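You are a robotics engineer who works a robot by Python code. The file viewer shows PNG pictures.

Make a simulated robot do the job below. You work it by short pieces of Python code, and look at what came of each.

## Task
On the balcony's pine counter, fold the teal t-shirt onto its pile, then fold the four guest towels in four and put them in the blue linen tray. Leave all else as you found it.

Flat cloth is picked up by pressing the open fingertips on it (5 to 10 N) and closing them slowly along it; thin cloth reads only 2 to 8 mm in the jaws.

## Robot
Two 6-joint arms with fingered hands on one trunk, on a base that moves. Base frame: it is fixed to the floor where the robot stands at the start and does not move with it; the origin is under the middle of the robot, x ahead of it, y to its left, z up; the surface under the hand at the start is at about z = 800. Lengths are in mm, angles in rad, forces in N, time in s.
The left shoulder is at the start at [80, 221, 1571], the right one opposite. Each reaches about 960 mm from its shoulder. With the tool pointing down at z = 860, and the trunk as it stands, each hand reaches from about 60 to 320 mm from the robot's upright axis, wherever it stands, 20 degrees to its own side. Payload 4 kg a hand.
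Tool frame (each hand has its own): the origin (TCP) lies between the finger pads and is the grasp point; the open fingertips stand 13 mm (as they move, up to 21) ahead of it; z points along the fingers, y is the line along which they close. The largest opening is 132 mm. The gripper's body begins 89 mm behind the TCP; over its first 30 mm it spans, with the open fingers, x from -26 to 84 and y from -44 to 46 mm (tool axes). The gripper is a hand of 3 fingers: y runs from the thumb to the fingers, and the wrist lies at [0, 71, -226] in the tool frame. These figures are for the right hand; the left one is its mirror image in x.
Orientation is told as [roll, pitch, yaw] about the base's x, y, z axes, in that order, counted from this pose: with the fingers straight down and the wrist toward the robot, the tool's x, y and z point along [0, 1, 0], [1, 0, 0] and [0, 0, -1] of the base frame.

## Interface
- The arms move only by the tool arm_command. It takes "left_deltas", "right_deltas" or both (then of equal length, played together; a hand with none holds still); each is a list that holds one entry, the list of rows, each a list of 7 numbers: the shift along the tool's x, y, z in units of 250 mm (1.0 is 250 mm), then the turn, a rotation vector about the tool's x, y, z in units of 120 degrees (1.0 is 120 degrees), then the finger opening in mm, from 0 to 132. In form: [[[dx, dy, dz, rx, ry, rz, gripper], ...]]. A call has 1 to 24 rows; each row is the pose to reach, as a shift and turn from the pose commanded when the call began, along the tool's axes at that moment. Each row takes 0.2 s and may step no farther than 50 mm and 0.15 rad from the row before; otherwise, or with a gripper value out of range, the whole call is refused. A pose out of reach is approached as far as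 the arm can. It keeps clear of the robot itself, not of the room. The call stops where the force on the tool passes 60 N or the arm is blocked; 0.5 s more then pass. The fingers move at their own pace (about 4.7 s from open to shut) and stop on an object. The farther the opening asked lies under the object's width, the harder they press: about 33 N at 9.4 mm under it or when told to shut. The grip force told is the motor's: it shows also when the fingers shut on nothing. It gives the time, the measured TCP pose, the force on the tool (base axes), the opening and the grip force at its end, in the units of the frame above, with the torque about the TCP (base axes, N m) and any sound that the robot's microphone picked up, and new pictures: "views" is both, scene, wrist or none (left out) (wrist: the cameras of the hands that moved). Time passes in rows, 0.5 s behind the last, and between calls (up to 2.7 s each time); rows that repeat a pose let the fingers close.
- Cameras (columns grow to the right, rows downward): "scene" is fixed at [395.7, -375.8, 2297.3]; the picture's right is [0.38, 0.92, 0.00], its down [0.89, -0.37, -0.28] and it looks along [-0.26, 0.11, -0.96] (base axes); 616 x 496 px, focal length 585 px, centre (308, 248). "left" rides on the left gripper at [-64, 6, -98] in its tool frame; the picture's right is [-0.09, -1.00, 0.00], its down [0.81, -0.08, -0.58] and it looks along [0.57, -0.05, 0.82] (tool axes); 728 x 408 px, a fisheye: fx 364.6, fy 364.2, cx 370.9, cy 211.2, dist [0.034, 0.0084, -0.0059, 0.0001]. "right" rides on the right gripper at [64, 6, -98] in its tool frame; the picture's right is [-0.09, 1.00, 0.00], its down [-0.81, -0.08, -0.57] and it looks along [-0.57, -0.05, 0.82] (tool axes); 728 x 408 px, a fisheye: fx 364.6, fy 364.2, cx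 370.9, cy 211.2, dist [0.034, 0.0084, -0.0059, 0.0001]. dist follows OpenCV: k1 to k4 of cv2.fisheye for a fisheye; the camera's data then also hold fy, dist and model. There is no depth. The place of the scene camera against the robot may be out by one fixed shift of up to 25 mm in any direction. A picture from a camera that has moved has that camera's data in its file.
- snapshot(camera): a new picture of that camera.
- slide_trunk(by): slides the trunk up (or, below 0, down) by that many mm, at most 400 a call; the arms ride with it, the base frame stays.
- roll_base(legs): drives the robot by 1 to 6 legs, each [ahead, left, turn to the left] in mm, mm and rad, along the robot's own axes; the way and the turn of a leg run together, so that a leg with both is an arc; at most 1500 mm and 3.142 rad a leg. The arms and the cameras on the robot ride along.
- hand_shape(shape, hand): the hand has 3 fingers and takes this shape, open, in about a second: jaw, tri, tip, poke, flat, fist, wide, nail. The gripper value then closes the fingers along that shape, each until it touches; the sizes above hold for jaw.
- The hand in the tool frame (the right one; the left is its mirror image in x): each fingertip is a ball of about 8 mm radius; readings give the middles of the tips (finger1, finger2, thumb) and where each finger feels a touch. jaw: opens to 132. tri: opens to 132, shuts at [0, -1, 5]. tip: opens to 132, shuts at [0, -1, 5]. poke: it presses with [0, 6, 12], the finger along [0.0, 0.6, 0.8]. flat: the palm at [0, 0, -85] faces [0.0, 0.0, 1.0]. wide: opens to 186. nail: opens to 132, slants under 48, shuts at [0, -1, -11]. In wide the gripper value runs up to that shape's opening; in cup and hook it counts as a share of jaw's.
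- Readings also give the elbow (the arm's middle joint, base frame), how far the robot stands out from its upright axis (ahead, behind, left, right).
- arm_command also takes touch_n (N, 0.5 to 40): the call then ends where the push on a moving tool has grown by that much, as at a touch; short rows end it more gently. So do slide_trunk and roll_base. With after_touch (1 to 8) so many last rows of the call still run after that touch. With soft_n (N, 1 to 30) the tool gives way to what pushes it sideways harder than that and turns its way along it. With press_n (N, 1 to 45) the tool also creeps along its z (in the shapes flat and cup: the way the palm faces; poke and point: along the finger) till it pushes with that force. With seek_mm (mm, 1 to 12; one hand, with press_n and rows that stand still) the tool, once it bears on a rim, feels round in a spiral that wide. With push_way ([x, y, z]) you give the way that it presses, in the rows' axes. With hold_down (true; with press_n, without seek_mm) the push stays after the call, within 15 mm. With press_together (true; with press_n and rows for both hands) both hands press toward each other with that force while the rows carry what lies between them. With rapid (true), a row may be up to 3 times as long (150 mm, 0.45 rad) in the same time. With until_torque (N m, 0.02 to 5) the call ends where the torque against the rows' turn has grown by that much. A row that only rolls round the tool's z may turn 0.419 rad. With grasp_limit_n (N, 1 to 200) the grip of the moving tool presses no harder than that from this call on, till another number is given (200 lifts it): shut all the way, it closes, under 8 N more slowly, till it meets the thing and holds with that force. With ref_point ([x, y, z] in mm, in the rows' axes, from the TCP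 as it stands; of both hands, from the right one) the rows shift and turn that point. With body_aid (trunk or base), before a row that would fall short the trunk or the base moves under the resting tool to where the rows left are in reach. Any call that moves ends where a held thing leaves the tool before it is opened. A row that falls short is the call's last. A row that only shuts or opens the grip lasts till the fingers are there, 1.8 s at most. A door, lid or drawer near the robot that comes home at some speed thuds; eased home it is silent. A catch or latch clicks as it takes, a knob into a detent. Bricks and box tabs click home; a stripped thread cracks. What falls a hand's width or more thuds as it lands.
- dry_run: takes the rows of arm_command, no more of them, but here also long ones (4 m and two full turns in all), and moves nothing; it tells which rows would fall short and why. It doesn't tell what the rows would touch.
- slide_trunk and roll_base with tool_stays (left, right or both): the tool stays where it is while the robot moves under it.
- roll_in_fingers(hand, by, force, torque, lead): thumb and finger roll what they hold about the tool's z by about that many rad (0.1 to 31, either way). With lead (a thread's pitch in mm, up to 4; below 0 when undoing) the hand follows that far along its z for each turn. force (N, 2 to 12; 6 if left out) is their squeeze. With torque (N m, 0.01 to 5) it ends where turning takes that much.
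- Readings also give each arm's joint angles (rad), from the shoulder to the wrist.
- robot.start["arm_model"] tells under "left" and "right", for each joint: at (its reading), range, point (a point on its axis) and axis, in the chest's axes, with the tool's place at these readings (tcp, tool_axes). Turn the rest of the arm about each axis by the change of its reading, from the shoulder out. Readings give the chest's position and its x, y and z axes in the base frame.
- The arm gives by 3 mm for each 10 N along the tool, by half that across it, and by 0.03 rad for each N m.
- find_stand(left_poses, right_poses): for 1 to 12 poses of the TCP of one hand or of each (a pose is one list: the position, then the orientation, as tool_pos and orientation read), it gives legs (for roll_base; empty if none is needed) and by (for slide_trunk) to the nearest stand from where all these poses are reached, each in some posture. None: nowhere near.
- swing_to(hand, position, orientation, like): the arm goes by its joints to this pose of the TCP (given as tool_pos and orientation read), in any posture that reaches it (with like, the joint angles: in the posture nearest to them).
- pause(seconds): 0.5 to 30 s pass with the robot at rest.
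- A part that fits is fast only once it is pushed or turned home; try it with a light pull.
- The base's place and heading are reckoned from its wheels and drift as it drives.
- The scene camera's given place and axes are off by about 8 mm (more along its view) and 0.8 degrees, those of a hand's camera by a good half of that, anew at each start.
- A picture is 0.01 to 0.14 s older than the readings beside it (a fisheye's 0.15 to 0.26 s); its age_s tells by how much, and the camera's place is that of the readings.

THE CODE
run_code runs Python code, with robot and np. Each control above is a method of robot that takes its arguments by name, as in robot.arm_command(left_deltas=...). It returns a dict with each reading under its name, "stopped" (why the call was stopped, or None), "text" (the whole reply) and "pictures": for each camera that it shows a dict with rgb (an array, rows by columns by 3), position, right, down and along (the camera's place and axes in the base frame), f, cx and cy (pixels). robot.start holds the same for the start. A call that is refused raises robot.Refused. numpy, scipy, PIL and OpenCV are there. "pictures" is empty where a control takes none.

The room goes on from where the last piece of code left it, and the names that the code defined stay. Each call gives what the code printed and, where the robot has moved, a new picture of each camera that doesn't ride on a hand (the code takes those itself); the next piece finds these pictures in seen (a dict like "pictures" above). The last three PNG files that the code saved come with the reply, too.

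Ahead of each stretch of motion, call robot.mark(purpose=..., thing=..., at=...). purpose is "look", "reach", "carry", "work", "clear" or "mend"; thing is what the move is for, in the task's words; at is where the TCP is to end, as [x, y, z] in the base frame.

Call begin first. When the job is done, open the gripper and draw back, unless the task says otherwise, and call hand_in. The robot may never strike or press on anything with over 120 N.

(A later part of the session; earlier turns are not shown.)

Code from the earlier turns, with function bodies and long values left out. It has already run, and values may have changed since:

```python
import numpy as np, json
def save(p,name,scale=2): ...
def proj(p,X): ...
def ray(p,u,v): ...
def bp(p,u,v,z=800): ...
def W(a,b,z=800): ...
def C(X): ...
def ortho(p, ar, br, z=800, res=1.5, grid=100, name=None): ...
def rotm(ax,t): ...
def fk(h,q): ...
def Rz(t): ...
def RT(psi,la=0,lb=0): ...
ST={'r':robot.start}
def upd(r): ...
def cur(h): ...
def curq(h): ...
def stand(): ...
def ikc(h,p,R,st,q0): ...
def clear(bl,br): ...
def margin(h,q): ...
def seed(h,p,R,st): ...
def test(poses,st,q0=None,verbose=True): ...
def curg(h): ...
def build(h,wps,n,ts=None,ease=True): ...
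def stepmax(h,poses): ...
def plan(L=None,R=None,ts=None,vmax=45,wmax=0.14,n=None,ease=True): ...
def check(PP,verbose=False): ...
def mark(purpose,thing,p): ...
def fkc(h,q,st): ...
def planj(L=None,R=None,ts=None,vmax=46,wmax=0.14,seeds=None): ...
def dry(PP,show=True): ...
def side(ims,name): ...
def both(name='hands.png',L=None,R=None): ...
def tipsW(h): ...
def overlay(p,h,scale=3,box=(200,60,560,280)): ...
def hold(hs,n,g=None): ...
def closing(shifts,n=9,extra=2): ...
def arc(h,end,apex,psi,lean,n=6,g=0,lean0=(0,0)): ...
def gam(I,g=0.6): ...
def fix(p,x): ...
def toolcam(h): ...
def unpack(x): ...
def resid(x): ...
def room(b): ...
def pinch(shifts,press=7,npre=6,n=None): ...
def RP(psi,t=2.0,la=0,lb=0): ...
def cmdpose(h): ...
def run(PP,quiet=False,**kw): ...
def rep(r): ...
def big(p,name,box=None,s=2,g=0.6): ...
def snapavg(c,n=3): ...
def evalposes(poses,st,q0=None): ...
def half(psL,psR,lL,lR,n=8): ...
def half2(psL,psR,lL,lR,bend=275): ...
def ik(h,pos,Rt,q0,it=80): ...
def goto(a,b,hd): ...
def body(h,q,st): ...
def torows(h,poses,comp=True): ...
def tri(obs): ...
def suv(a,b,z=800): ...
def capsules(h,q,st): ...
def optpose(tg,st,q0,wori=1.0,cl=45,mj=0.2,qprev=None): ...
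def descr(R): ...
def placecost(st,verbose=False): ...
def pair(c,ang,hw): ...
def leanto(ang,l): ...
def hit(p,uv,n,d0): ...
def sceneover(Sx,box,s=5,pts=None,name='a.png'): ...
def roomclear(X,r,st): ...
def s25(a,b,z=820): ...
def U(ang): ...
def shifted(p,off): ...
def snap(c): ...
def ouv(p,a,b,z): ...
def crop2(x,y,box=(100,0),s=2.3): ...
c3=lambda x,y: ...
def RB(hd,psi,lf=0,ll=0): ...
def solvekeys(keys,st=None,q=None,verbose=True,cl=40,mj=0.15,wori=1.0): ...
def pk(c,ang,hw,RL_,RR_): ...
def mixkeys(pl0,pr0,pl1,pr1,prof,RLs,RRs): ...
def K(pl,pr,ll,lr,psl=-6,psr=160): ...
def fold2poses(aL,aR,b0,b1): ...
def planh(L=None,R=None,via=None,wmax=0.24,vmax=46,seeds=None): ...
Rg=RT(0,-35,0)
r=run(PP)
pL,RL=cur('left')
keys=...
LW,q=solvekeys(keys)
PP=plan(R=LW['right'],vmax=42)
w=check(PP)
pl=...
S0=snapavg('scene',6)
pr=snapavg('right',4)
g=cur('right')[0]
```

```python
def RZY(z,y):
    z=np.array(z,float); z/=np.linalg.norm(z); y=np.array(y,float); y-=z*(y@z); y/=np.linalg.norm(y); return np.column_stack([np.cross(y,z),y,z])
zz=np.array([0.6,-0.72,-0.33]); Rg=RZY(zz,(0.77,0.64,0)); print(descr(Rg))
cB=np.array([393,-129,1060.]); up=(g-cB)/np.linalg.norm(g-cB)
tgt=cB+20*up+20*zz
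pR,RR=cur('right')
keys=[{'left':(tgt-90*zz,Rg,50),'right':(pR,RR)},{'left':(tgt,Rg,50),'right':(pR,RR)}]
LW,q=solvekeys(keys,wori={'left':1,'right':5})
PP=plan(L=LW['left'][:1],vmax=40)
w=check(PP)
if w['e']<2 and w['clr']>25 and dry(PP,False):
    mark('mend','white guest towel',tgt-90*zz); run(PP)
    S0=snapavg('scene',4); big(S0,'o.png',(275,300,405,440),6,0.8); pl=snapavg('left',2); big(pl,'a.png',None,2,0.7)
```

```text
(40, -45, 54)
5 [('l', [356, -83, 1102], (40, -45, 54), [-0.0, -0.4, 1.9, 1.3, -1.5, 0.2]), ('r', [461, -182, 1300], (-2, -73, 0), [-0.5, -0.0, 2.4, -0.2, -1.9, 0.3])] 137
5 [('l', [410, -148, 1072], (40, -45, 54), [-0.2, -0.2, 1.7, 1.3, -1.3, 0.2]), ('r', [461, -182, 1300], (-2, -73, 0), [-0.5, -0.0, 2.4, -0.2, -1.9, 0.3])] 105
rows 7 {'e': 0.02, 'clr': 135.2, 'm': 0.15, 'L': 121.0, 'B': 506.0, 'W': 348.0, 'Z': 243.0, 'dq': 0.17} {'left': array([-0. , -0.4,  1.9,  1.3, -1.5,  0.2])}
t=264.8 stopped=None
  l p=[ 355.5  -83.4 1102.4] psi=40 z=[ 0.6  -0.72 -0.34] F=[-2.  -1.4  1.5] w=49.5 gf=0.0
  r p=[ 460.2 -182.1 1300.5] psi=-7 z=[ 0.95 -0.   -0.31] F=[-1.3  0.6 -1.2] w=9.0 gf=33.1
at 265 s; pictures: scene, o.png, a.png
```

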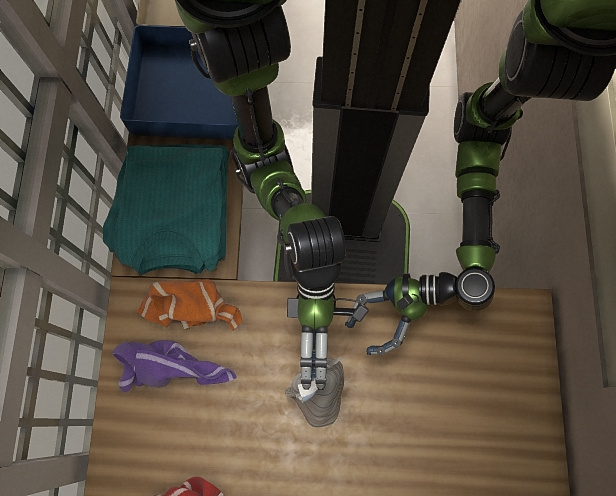

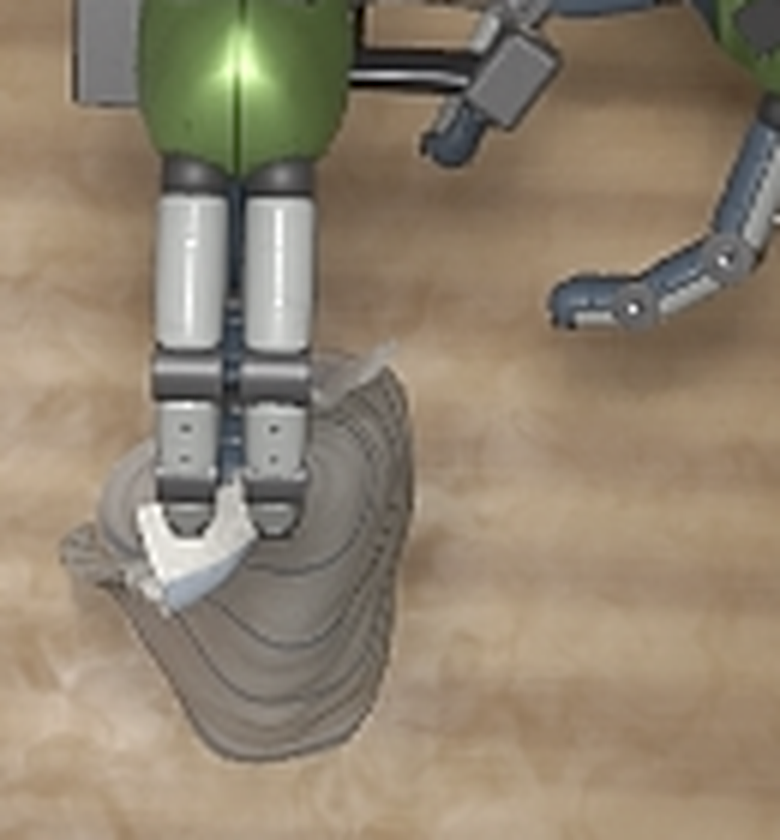

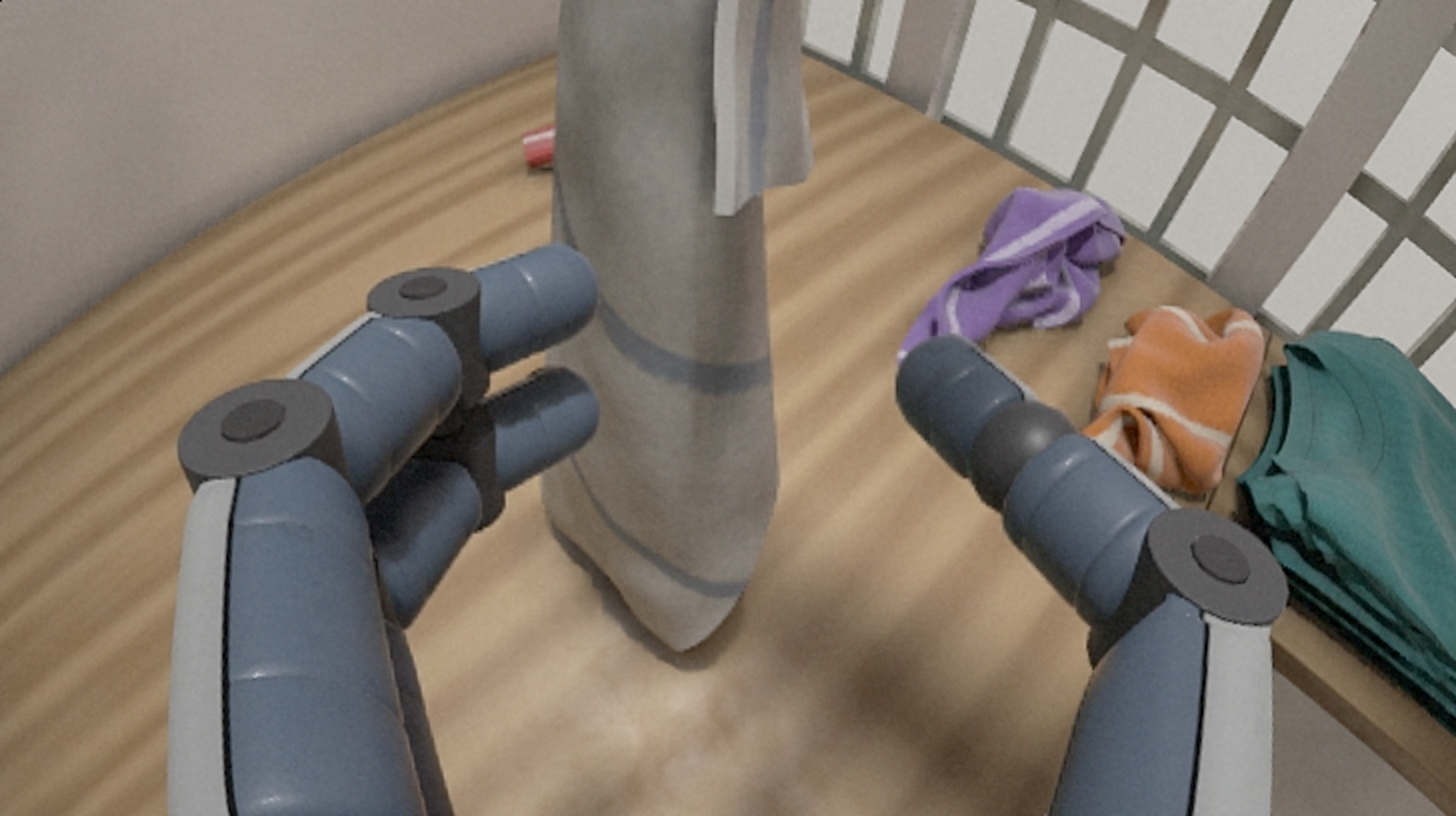

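```python
c,res=tri([(S0,(275+392/6,300+346/6)),(pl,(724/2,214/2))]); print(c,res,np.linalg.norm(c-g))
print(hit(pl,(765/2,186/2),(0,0,1),c[2]-14),hit(pl,(810/2,180/2),(0,0,1),c[2]-35))
```

```text
[ 396.  -125.1 1089.2] [1.0, 1.0] 228.11196175680288
[ 408. -155. 1075.] [ 417. -193. 1054.]
at 265 s; pictures: none, as the robot has not moved
```

```python
zz=np.array([0.52,-0.78,-0.35]); Rg=RZY(zz,(0.83,0.55,0)); up=(g-c)/np.linalg.norm(g-c)
tgt=c+19*up+21*Rg[:,2]; print(tgt)
PP=plan(L=[(tgt-45*Rg[:,2],Rg,36),(tgt,Rg,36)],vmax=20)
PP['left']+=[(tgt,Rg,max(0,36-9*(i+1))) for i in range(7)]
w=check(PP)
if w['e']<2 and w['clr']>25 and dry(PP,False):
    mark('mend','white guest towel',tgt); run(PP)
    pl=snapavg('left',2); big(pl,'a.png',None,2,0.7)
```

```text
[ 412.26507166 -146.19291957 1099.46279291]
rows 13 {'e': 0.21, 'clr': 86.66, 'm': 0.41, 'L': 231.0, 'B': 506.0, 'W': 347.0, 'Z': 297.0, 'dq': 0.06} {'left': array([-0.2, -0.1,  1.7,  1.3, -1.5,  0.3])}
t=268.6 stopped=None
  l p=[ 412.5 -146.8 1100.2] psi=34 z=[ 0.52 -0.78 -0.35] F=[-1.9 -1.7  2.1] w=9.0 gf=33.2
  r p=[ 460.4 -182.1 1300.3] psi=-7 z=[ 0.95 -0.   -0.31] F=[-1.6  0.6 -1.5] w=9.0 gf=33.4
at 269 s; pictures: scene, a.png
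```

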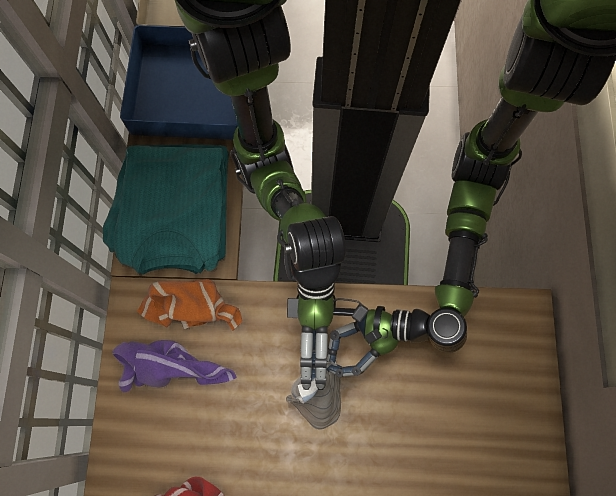

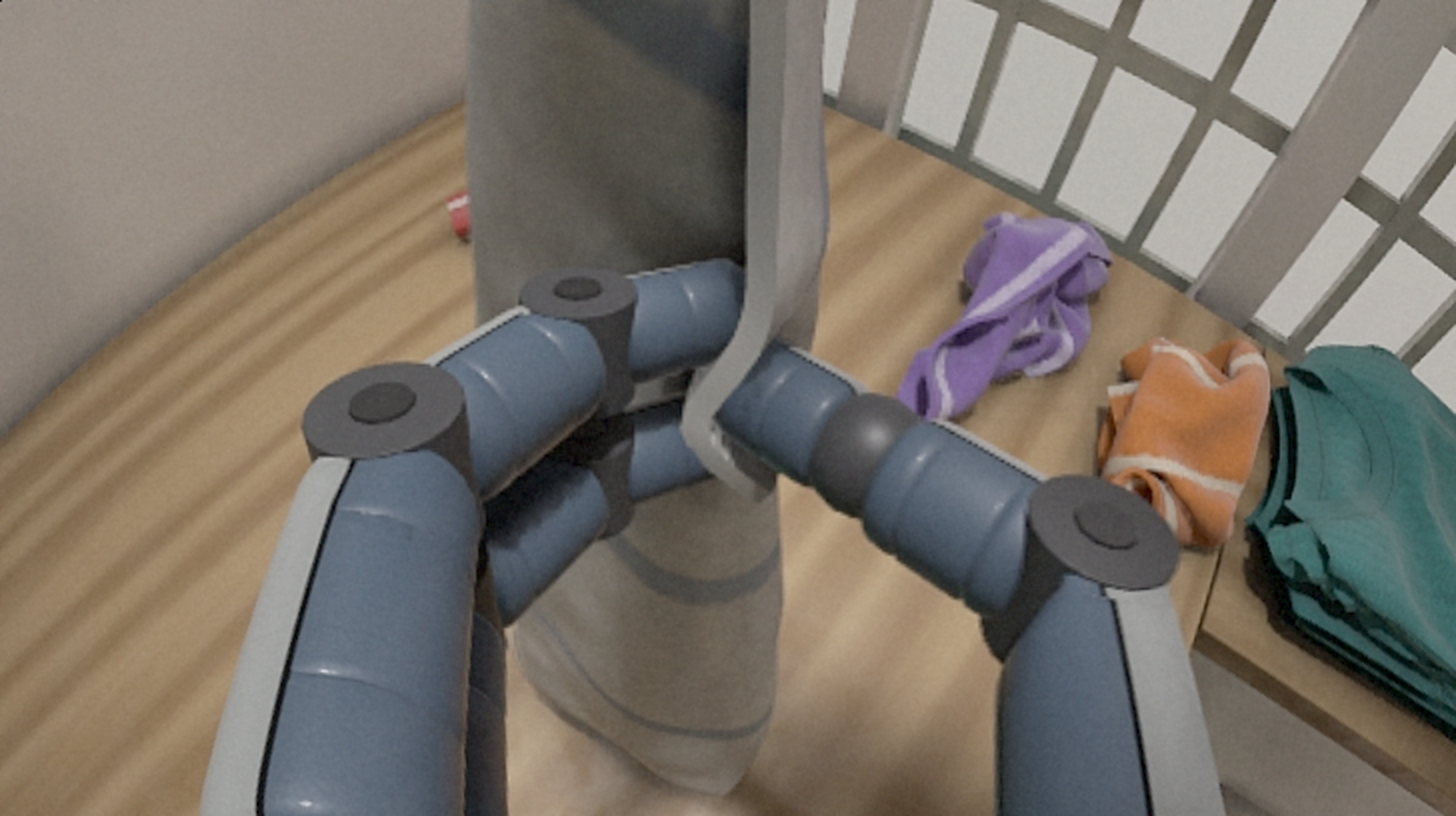

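```python
import itertools,time
print(ST['r']['stands out'], ST['r']['trunk travel left (down, up)'])
t0=time.time(); res=[]
for b0,a0 in ((-70,435),(-170,435)):
  for st in itertools.product((100,150),(-30,50,120),(-15,-35,-55),(1586,1480)):
    poses=[{'left':(np.array([a0+195,b0,817.]),RT(-90)),'right':(np.array([a0,b0,817.]),RT(-90))},
           {'left':(np.array([a0+195,b0,900.]),RT(-90)),'right':(np.array([a0,b0,900.]),RT(-90))}]
    w=evalposes(poses,st)
    if w['e']<3: res.append((b0,st,w))
for x in res: print(x)
print(time.time()-t0)
```

```text
[540.0, 290.0, 300.0, 320.0] [-836.0, 4.0]
(-70, (100, -30, -35, 1586), {'e': 0.19, 'm': 0.18, 'clr': 19.87, 'L': 274.0, 'B': 284.0, 'W': 391.0, 'Z': 89.0})
(-70, (100, -30, -55, 1586), {'e': 0.89, 'm': 0.19, 'clr': 2.26, 'L': 347.0, 'B': 284.0, 'W': 426.0, 'Z': 89.0})
(-70, (100, 50, -35, 1586), {'e': 0.07, 'm': 0.16, 'clr': 23.0, 'L': 194.0, 'B': 284.0, 'W': 471.0, 'Z': 89.0})
(-70, (100, 50, -55, 1586), {'e': 0.2, 'm': 0.13, 'clr': 22.99, 'L': 267.0, 'B': 284.0, 'W': 501.0, 'Z': 89.0})
(-70, (100, 120, -55, 1586), {'e': 0.29, 'm': 0.11, 'clr': 23.01, 'L': 197.0, 'B': 284.0, 'W': 501.0, 'Z': 89.0})
(-70, (150, -30, -15, 1586), {'e': 0.04, 'm': 0.17, 'clr': 22.98, 'L': 217.0, 'B': 284.0, 'W': 365.0, 'Z': 89.0})
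(-70, (150, -30, -35, 1586), {'e': 0.12, 'm': 0.12, 'clr': 22.94, 'L': 274.0, 'B': 284.0, 'W': 391.0, 'Z': 89.0})
(-70, (150, -30, -55, 1586), {'e': 0.01, 'm': 0.17, 'clr': 14.43, 'L': 333.0, 'B': 284.0, 'W': 426.0, 'Z': 89.0})
(-70, (150, 50, -35, 1586), {'e': 0.28, 'm': 0.09, 'clr': 22.87, 'L': 194.0, 'B': 284.0, 'W': 471.0, 'Z': 89.0})
(-70, (150, 50, -55, 1586), {'e': 0.27, 'm': 0.08, 'clr': 23.1, 'L': 267.0, 'B': 284.0, 'W': 501.0, 'Z': 89.0})
(-70, (150, 120, -55, 1586), {'e': 0.09, 'm': 0.04, 'clr': 22.94, 'L': 197.0, 'B': 284.0, 'W': 501.0, 'Z': 89.0})
(-170, (100, -30, -15, 1480), {'e': 1.36, 'm': 0.0, 'clr': 23.01, 'L': 217.0, 'B': 284.0, 'W': 380.0, 'Z': 89.0})
(-170, (100, -30, -55, 1586), {'e': 0.18, 'm': 0.12, 'clr': 22.96, 'L': 347.0, 'B': 284.0, 'W': 401.0, 'Z': 89.0})
(-170, (100, 50, -55, 1586), {'e': 2.78, 'm': 0.11, 'clr': 22.99, 'L': 267.0, 'B': 284.0, 'W': 401.0, 'Z': 89.0})
(-170, (150, -30, -35, 1586), {'e': 0.02, 'm': 0.09, 'clr': 22.99, 'L': 274.0, 'B': 284.0, 'W': 391.0, 'Z': 89.0})
(-170, (150, -30, -55, 1586), {'e': 0.21, 'm': 0.06, 'clr': 23.03, 'L': 347.0, 'B': 284.0, 'W': 401.0, 'Z': 89.0})
(-170, (150, 50, -55, 1586), {'e': 0.19, 'm': 0.04, 'clr': 22.92, 'L': 267.0, 'B': 284.0, 'W': 401.0, 'Z': 89.0})
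8.748742580413818
at 269 s; pictures: none, as the robot has not moved
```

```python
def PT(b,z,l,ac=-367,hw=97): return {'left':(np.array([ac+hw,b,z*1.]),RT(-90,0,l)),'right':(np.array([ac-hw,b,z*1.]),RT(-90,0,l))}
t0=time.time()
for st in itertools.product((-367,),(-70,-20),(-90,-70),(1586,1480,1380)):
    w1=evalposes([PT(-560,1000,55),PT(-570,900,50),PT(-545,835,50)],st)
    w2=evalposes([PT(-480,1000,0),PT(-510,900,-25),PT(-535,835,-30)],st)
    w3=evalposes([PT(-535,835,-45)],st)
    print(st,{k:w1[k] for k in ('e','m','clr')},{k:w2[k] for k in ('e','m','clr','W')},{k:w3[k] for k in ('e','m','clr','W')})
print(time.time()-t0)
```

```text
(-367, -70, -90, 1586) {'e': 0.25, 'm': 0.63, 'clr': 21.81} {'e': 127.18, 'm': 0.0, 'clr': -9.43, 'W': -12.0} {'e': 107.07, 'm': 0.09, 'clr': 48.6, 'W': -5.0}
(-367, -70, -90, 1480) {'e': 0.16, 'm': 0.32, 'clr': 21.89} {'e': 265.88, 'm': 0.0, 'clr': -8.76, 'W': -48.0} {'e': 89.21, 'm': 0.0, 'clr': 29.75, 'W': -48.0}
(-367, -70, -90, 1380) {'e': 1.46, 'm': 0.0, 'clr': 21.6} {'e': 315.69, 'm': 0.0, 'clr': -41.96, 'W': -90.0} {'e': 186.87, 'm': 0.0, 'clr': -6.21, 'W': -132.0}
(-367, -70, -70, 1586) {'e': 0.18, 'm': 0.56, 'clr': 21.98} {'e': 142.99, 'm': 0.0, 'clr': 2.15, 'W': -33.0} {'e': 144.0, 'm': 0.05, 'clr': 99.88, 'W': -69.0}
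(-367, -70, -70, 1480) {'e': 0.12, 'm': 0.26, 'clr': 21.96} {'e': 320.25, 'm': 0.0, 'clr': 40.58, 'W': -80.0} {'e': 111.93, 'm': 0.0, 'clr': 77.2, 'W': -108.0}
(-367, -70, -70, 1380) {'e': 0.22, 'm': 0.03, 'clr': 21.99} {'e': 356.38, 'm': 0.0, 'clr': -13.25, 'W': -110.0} {'e': 294.19, 'm': 0.0, 'clr': 108.29, 'W': -153.0}
(-367, -20, -90, 1586) {'e': 0.13, 'm': 0.63, 'clr': 22.0} {'e': 115.25, 'm': 0.0, 'clr': -4.47, 'W': 14.0} {'e': 128.47, 'm': 0.01, 'clr': 58.67, 'W': 34.0}
(-367, -20, -90, 1480) {'e': 0.05, 'm': 0.32, 'clr': 21.98} {'e': 248.41, 'm': 0.0, 'clr': -0.3, 'W': -37.0} {'e': 101.15, 'm': 0.02, 'clr': 26.52, 'W': -49.0}
(-367, -20, -90, 1380) {'e': 0.19, 'm': 0.01, 'clr': 21.98} {'e': 318.37, 'm': 0.0, 'clr': -7.83, 'W': -85.0} {'e': 150.05, 'm': 0.0, 'clr': 14.68, 'W': -80.0}
(-367, -20, -70, 1586) {'e': 0.18, 'm': 0.65, 'clr': 21.98} {'e': 142.29, 'm': 0.0, 'clr': 13.87, 'W': -28.0} {'e': 168.22, 'm': 0.09, 'clr': 95.26, 'W': -28.0}
(-367, -20, -70, 1480) {'e': 0.13, 'm': 0.34, 'clr': 21.96} {'e': 308.5, 'm': 0.0, 'clr': 41.75, 'W': -63.0} {'e': 133.22, 'm': 0.0, 'clr': 84.17, 'W': -63.0}
(-367, -20, -70, 1380) {'e': 0.21, 'm': 0.01, 'clr': 21.98} {'e': 350.74, 'm': 0.0, 'clr': 5.04, 'W': -92.0} {'e': 223.64, 'm': 0.0, 'clr': 101.51, 'W': -166.0}
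7.300436019897461
at 269 s; pictures: none, as the robot has not moved
```

```python
keys=[{'left':((410,-62,1126),RT(22,-52,40)),'right':((448,-182,1300),RT(0,-72,0))},
      {'left':((412,8,1192),RT(8,-62,18)),'right':((430,-182,1298),RT(0,-75,0))},
      {'left':((412,41,1290),RT(0,-70,0)),'right':((412,-181,1290),RT(0,-70,0))}]
LW,q=solvekeys(keys,cl=30)
PP=plan(L=LW['left'],R=LW['right'],vmax=36)
print([round(np.linalg.norm(a[0]-b[0])) for a,b in zip(PP['left'],PP['right'])])
w=check(PP); dry(PP,False)
keys2=[{'left':((a,41,z),RT(0,l,0)),'right':((a,-181,z),RT(0,l,0))} for a,z,l in [(385,1272,-70),(490,1222,-65),(595,1130,-62),(690,1035,-60),(730,975,-60)]]
LW2,q2=solvekeys(keys2,q=q,cl=30)
```

```text
7 [('l', [410, -62, 1126], (22, -52, 40), [-0.1, -0.3, 2.1, 0.9, -1.5, 0.2]), ('r', [448, -182, 1300], (-3, -74, 8), [-0.6, -0.0, 2.4, -0.4, -1.9, 0.4])] 84
11 [('l', [412, 8, 1192], (8, -62, 18), [-0.2, -0.4, 2.4, 0.3, -1.6, 0.3]), ('r', [430, -182, 1298], (-5, -76, 14), [-0.7, -0.1, 2.4, -0.5, -1.9, 0.5])] 54
43 [('l', [414, 42, 1288], (2, -80, -17), [-0.7, -0.3, 2.5, -0.7, -1.8, 0.5]), ('r', [414, -182, 1289], (7, -80, 5), [-0.7, -0.2, 2.5, -0.5, -1.7, 0.4])] 26
[210, 210, 211, 212, 212, 214, 215, 217, 217, 218, 218, 218, 218, 218, 219, 220, 221, 222]
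rows 18 {'e': 0.17, 'clr': 24.68, 'm': 0.06, 'L': 193.0, 'B': 505.0, 'W': 322.0, 'Z': 300.0, 'dq': 0.18} {'left': array([-0.7, -0.3,  2.5, -0.7, -1.8,  0.6]), 'right': array([-0.7, -0.2,  2.5, -0.5, -1.7,  0.4])}
33 [('l', [385, 41, 1271], (-4, -95, -8), [-0.8, -0.5, 2.4, -0.8, -1.4, 0.8]), ('r', [386, -181, 1272], (-8, -75, 20), [-0.8, -0.2, 2.4, -0.6, -1.9, 0.7])] 29
0 [('l', [490, 41, 1222], (0, -65, 0), [-0.3, -0.1, 2.3, -0.1, -1.8, 0.3]), ('r', [490, -181, 1222], (0, -65, 0), [-0.4, -0.0, 2.2, -0.2, -1.8, 0.3])] 50
0 [('l', [595, 41, 1130], (0, -62, 0), [-0.2, 0.1, 1.8, -0.1, -1.6, 0.2]), ('r', [595, -181, 1130], (0, -62, 0), [-0.3, 0.2, 1.7, -0.1, -1.5, 0.3])] 50
0 [('l', [690, 41, 1035], (0, -60, 0), [-0.1, 0.4, 1.2, -0.1, -1.2, 0.2]), ('r', [690, -181, 1035], (0, -60, 0), [-0.3, 0.5, 1.1, -0.1, -1.2, 0.2])] 50
9 [('l', [730, 41, 975], (0, -60, 0), [-0.1, 0.6, 0.7, -0.1, -0.9, 0.2]), ('r', [729, -181, 976], (1, -65, -5), [-0.2, 0.7, 0.4, -0.0, -0.7, 0.1])] 59
at 270 s; pictures: scene
```

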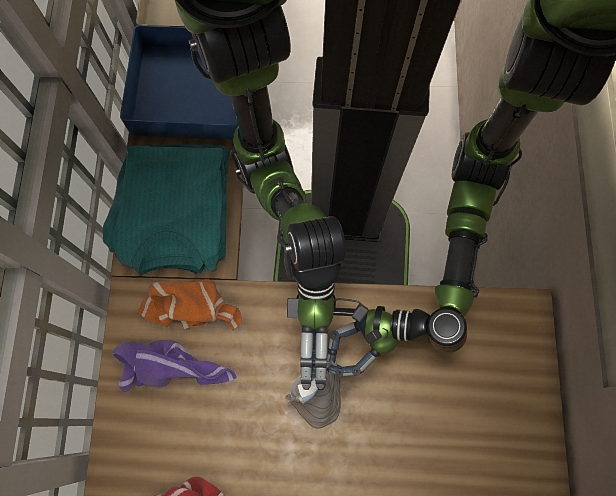

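```python
keys=[{'left':((408,-62,1124),RT(22,-52,40)),'right':((445,-182,1298),RT(0,-72,0))},
      {'left':((402,8,1184),RT(8,-66,15)),'right':((420,-182,1290),RT(0,-77,8))},
      {'left':((390,42,1274),RT(0,-88,-8)),'right':((390,-181,1274),RT(0,-80,12))}]
LW,q=solvekeys(keys,cl=30)
PP=plan(L=LW['left'],R=LW['right'],vmax=36)
w=check(PP)
if w['e']<2 and w['clr']>18 and dry(PP,False):
    mark('work','white guest towel',[390,42,1274]); run(PP)
    S0=snapavg('scene',2); big(S0,'o.png',(230,230,500,460),4,0.8); both()
```

```text
8 [('l', [408, -62, 1124], (22, -52, 40), [-0.1, -0.3, 2.1, 0.9, -1.5, 0.2]), ('r', [445, -182, 1298], (-3, -74, 8), [-0.6, -0.1, 2.4, -0.4, -1.9, 0.4])] 83
5 [('l', [402, 8, 1184], (8, -66, 15), [-0.3, -0.4, 2.4, 0.2, -1.5, 0.4]), ('r', [420, -182, 1290], (-2, -78, 15), [-0.7, -0.1, 2.4, -0.6, -1.8, 0.5])] 50
11 [('l', [390, 42, 1274], (-4, -97, -7), [-0.7, -0.5, 2.4, -0.8, -1.3, 0.8]), ('r', [390, -181, 1274], (-1, -82, 15), [-0.8, -0.3, 2.4, -0.7, -1.7, 0.6])] 30
rows 20 {'e': 0.29, 'clr': 29.16, 'm': 0.11, 'L': 126.0, 'B': 505.0, 'W': 304.0, 'Z': 299.0, 'dq': 0.16} {'left': array([-0.7, -0.5,  2.4, -0.8, -1.3,  0.8]), 'right': array([-0.8, -0.3,  2.4, -0.7, -1.7,  0.6])}
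t=274.8 stopped=None
  l p=[ 389.2   41.8 1274.4] psi=-129 z=[0.99 0.07 0.13] F=[-4.6 -4.2  3. ] w=6.6 gf=32.9
  r p=[ 389.5 -180.5 1274.3] psi=48 z=[ 0.98 -0.19 -0.11] F=[-1.5  3.3 -0.1] w=8.1 gf=33.4
at 276 s; pictures: scene, o.png, hands.png
```

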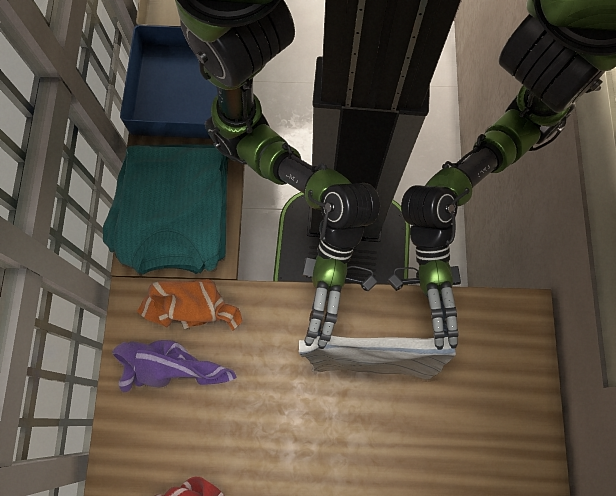

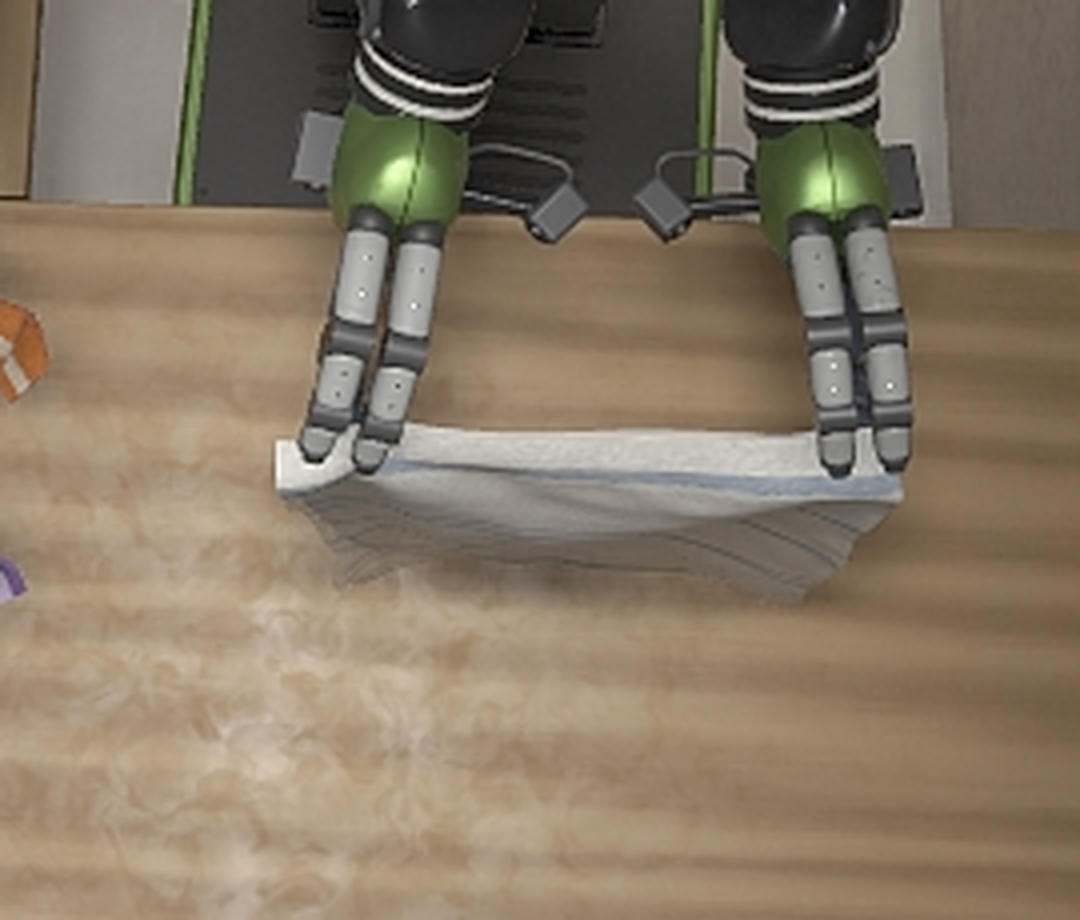

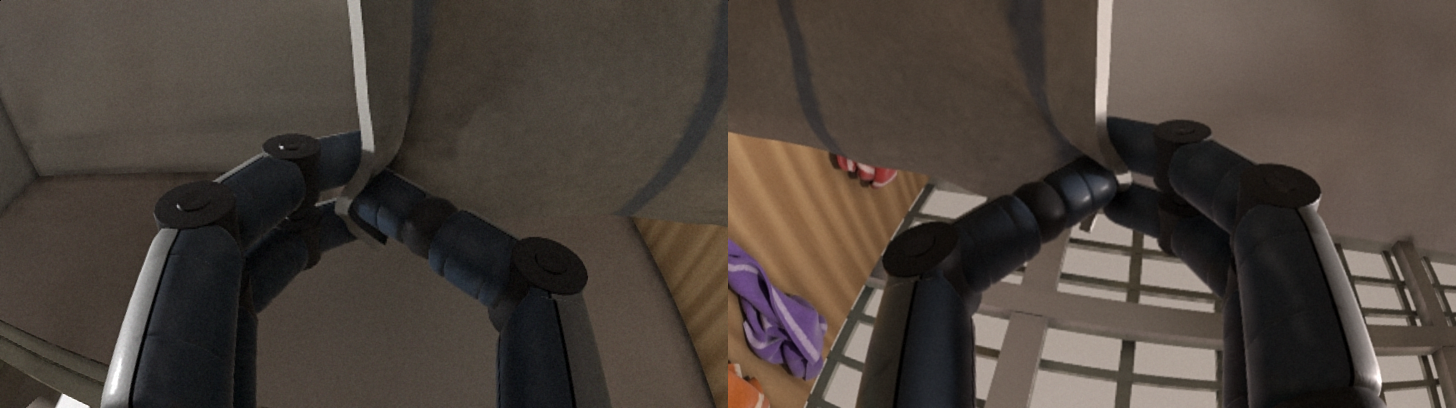

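```python
bl,br=40,-179
keys=[{'left':((a,bl,z),RT(0,l,0)),'right':((a,br,z),RT(0,l,0))} for a,z,l in [(440,1250,-78),(510,1203,-67),(600,1124,-62),(715,990,-60)]]
LW,q=solvekeys(keys,cl=30)
PP=plan(L=LW['left'],R=LW['right'],ts=np.array([75,160,280,460.]),vmax=36)
w=check(PP)
if w['e']<2 and w['clr']>18 and dry(PP,False):
    mark('work','white guest towel',[715,bl,990]); run(PP)
    S0=snapavg('scene',3); ortho(S0,(330,700),(-300,150),803,0.5,20).save('o.png'); both()
```

```text
5 [('l', [440, 40, 1250], (2, -81, -5), [-0.5, -0.3, 2.4, -0.4, -1.5, 0.5]), ('r', [440, -179, 1250], (0, -78, 0), [-0.5, -0.2, 2.4, -0.3, -1.5, 0.4])] 41
0 [('l', [510, 40, 1203], (0, -67, 0), [-0.3, -0.1, 2.2, -0.1, -1.7, 0.3]), ('r', [510, -179, 1203], (0, -67, 0), [-0.4, -0.0, 2.1, -0.2, -1.7, 0.3])] 47
0 [('l', [600, 40, 1124], (0, -62, 0), [-0.2, 0.1, 1.8, -0.1, -1.5, 0.2]), ('r', [600, -179, 1124], (0, -62, 0), [-0.3, 0.2, 1.7, -0.1, -1.5, 0.3])] 47
0 [('l', [715, 40, 990], (0, -60, 0), [-0.1, 0.5, 0.9, -0.1, -1.0, 0.2]), ('r', [715, -179, 990], (0, -60, 0), [-0.3, 0.6, 0.6, -0.1, -0.9, 0.3])] 47
rows 18 {'e': 0.06, 'clr': 29.36, 'm': 0.13, 'L': 141.0, 'B': 248.0, 'W': 308.0, 'Z': 205.0, 'dq': 0.17} {'left': array([-0.1,  0.5,  0.9, -0.1, -1. ,  0.2]), 'right': array([-0.3,  0.6,  0.6, -0.1, -0.9,  0.3])}
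t=281.7 stopped=None
  l p=[714.6  40.7 991.2] psi=-0 z=[ 0.87  0.   -0.5 ] F=[-2.  -2.4  1.5] w=6.6 gf=33.5
  r p=[ 715.  -177.5  989.5] psi=0 z=[ 0.87  0.   -0.5 ] F=[-0.7  0.4 -0.4] w=7.5 gf=33.0
at 282 s; pictures: scene, o.png, hands.png
```

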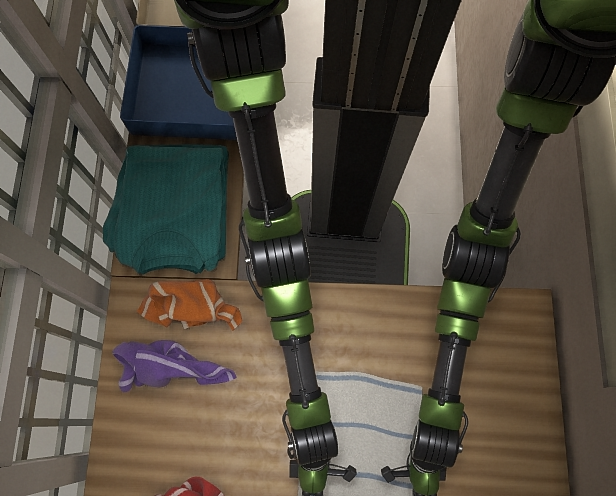

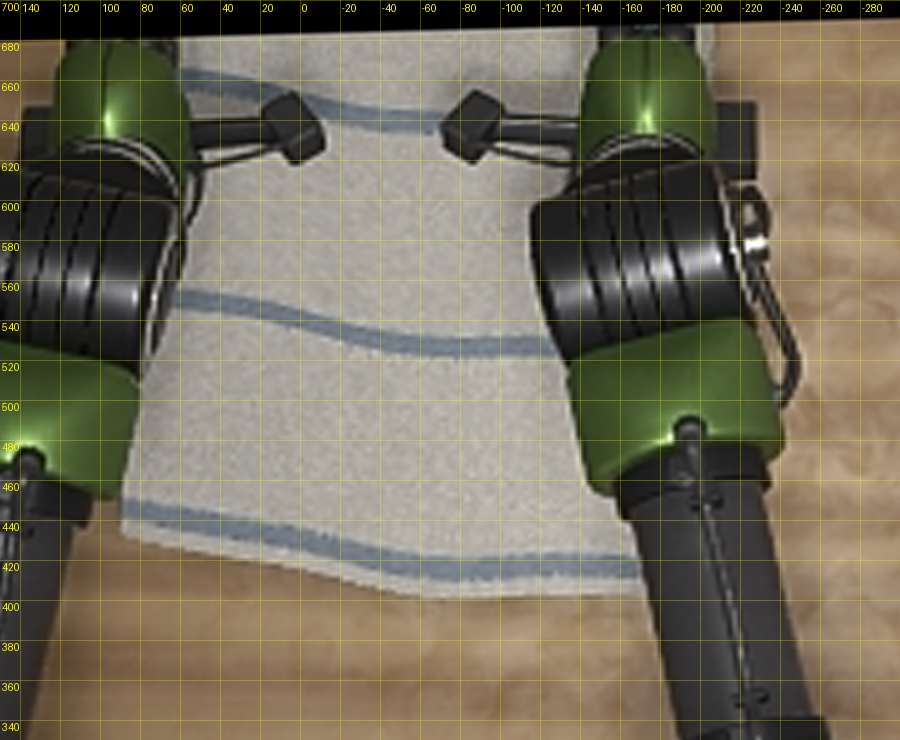

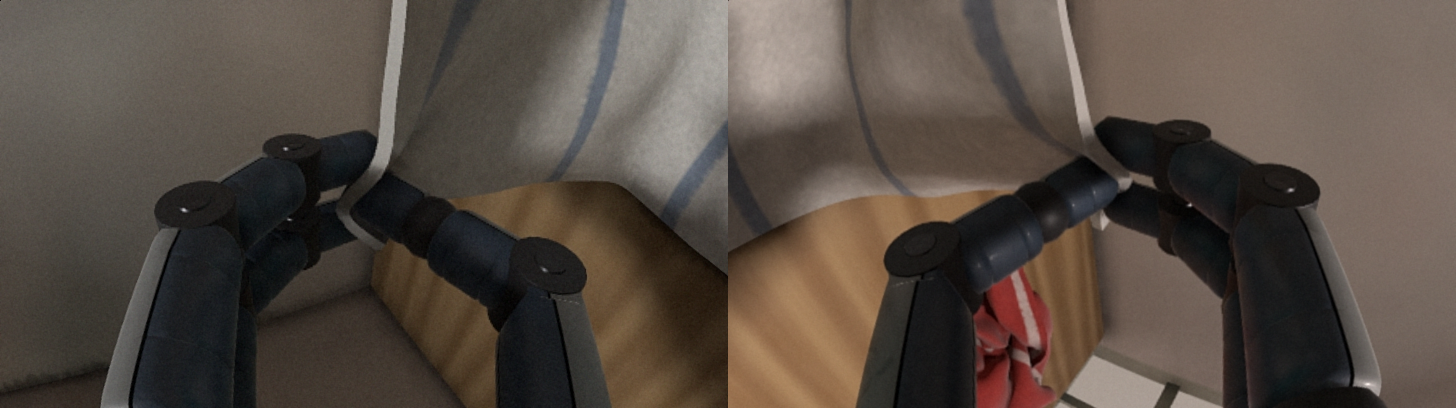

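```python
def fk_(aL,aR,z,db,l): return {'left':((aL,40+db,z),RT(0,l,0)),'right':((aR,-179+db,z),RT(0,l,0))}
keys=[fk_(655,640,982,4,-58),fk_(568,546,960,12,-58),fk_(505,480,912,20,-58),fk_(476,449,866,25,-58)]
LW,q=solvekeys(keys,cl=30)
PP=plan(L=LW['left'],R=LW['right'],ts=np.array([70,165,245,300.]),vmax=32)
w=check(PP)
if w['e']<2 and w['clr']>18 and dry(PP,False):
    mark('work','white guest towel',[476,65,866]); run(PP)
    S0=snapavg('scene',3); ortho(S0,(330,700),(-300,150),810,0.5,20).save('o.png'); both()
```

```text
0 [('l', [655, 44, 982], (0, -58, 0), [-0.1, 0.3, 1.2, -0.1, -1.2, 0.2]), ('r', [640, -175, 982], (0, -58, 0), [-0.3, 0.3, 1.1, -0.1, -1.1, 0.3])] 48
0 [('l', [568, 52, 960], (0, -58, 0), [-0.2, 0.0, 1.4, -0.1, -1.2, 0.3]), ('r', [546, -167, 960], (0, -58, 0), [-0.4, 0.1, 1.4, -0.1, -1.2, 0.4])] 50
0 [('l', [505, 60, 912], (0, -58, 0), [-0.2, -0.1, 1.4, -0.1, -1.0, 0.3]), ('r', [480, -159, 912], (0, -58, 0), [-0.5, -0.0, 1.4, -0.1, -1.0, 0.5])] 50
0 [('l', [476, 65, 866], (0, -58, 0), [-0.2, -0.1, 1.3, -0.1, -0.9, 0.3]), ('r', [449, -154, 866], (0, -58, 0), [-0.5, -0.0, 1.2, -0.2, -0.9, 0.5])] 51
rows 13 {'e': 0.02, 'clr': 46.64, 'm': 0.75, 'L': 237.0, 'B': 261.0, 'W': 347.0, 'Z': 84.0, 'dq': 0.12} {'left': array([-0.2, -0.1,  1.3, -0.1, -0.9,  0.3]), 'right': array([-0.5, -0. ,  1.2, -0.2, -0.9,  0.5])}
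t=285.3 stopped=None
  l p=[475.6  64.1 866. ] psi=-0 z=[ 0.85 -0.   -0.53] F=[-2.  -3.5  1.7] w=6.6 gf=32.9
  r p=[ 448.9 -154.1  866.8] psi=0 z=[ 0.85  0.   -0.53] F=[-0.9  1.3  0.1] w=7.5 gf=32.9
at 286 s; pictures: scene, o.png, hands.png
```

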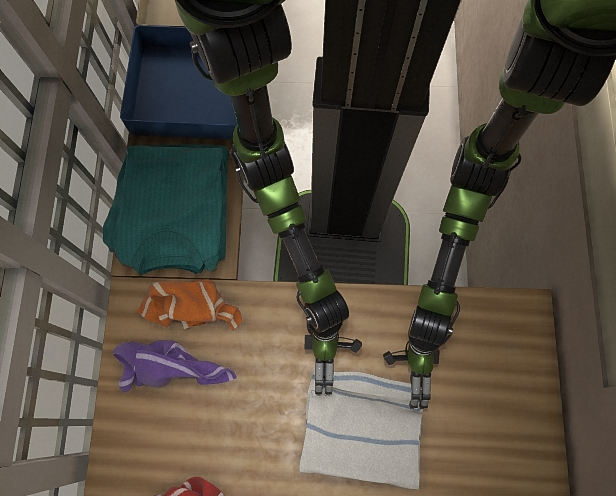

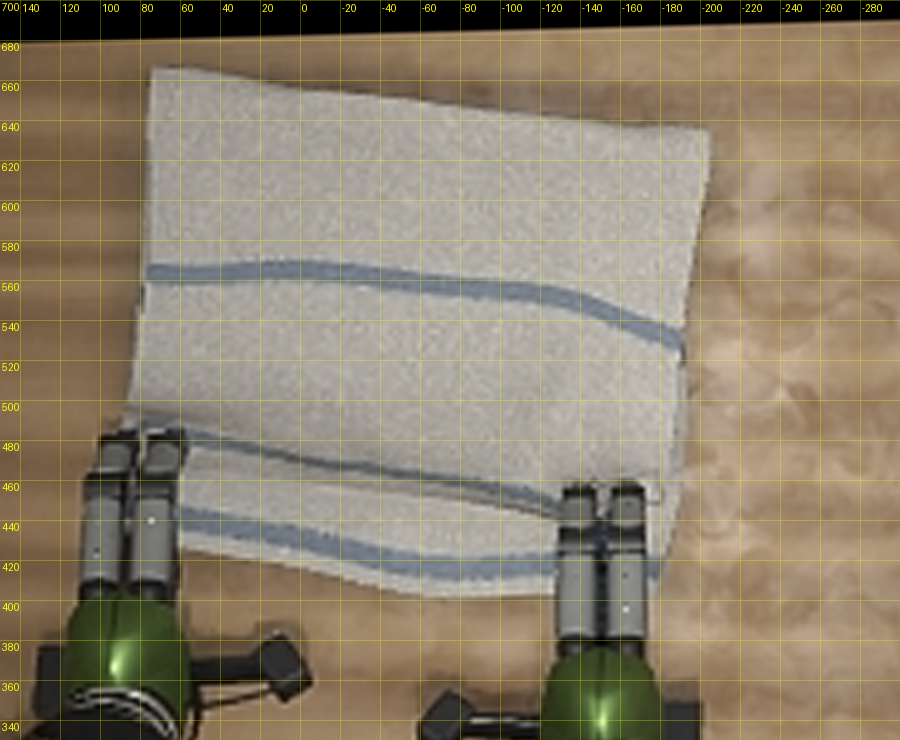

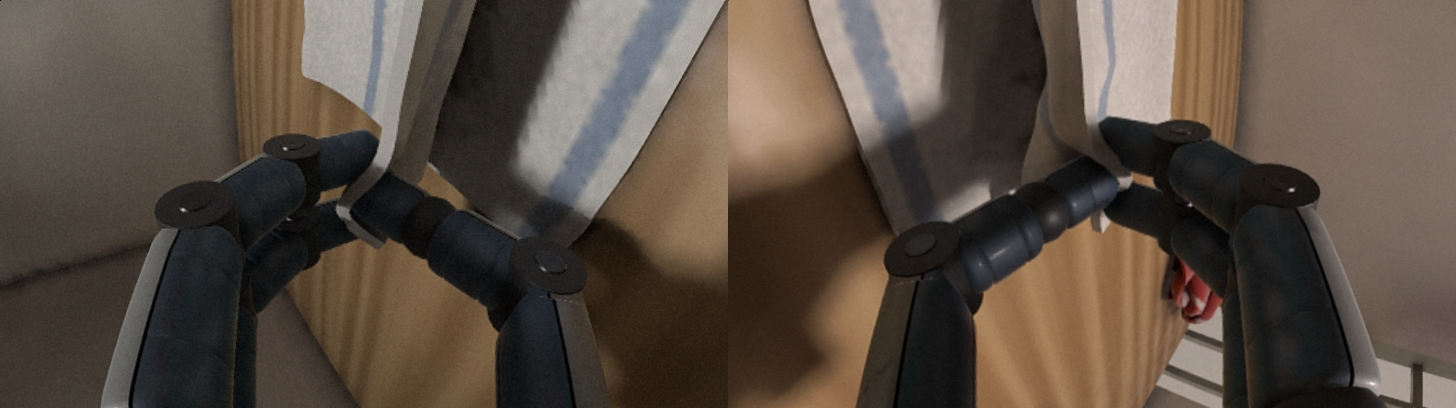

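```python
keys=[fk_(452,428,842,26,-48),fk_(436,413,826,27,-40)]
PP=plan(L=[(np.array(k['left'][0],float),k['left'][1],0) for k in keys],R=[(np.array(k['right'][0],float),k['right'][1],0) for k in keys],vmax=16)
mark('work','white guest towel',[436,67,826]); run(PP)
S0=snapavg('scene',3); ortho(S0,(330,700),(-300,150),810,0.5,20).save('o.png'); both()
```

```text
t=287.3 stopped=None
  l p=[436.   66.6 826.7] psi=0 z=[ 0.65  0.   -0.76] F=[-0.6 -2.3  0.9] w=6.3 gf=33.6
  r p=[ 412.8 -151.8  826.3] psi=-0 z=[ 0.64  0.   -0.76] F=[-0.1  1.2  0.6] w=7.5 gf=32.9
at 287 s; pictures: scene, o.png, hands.png
```

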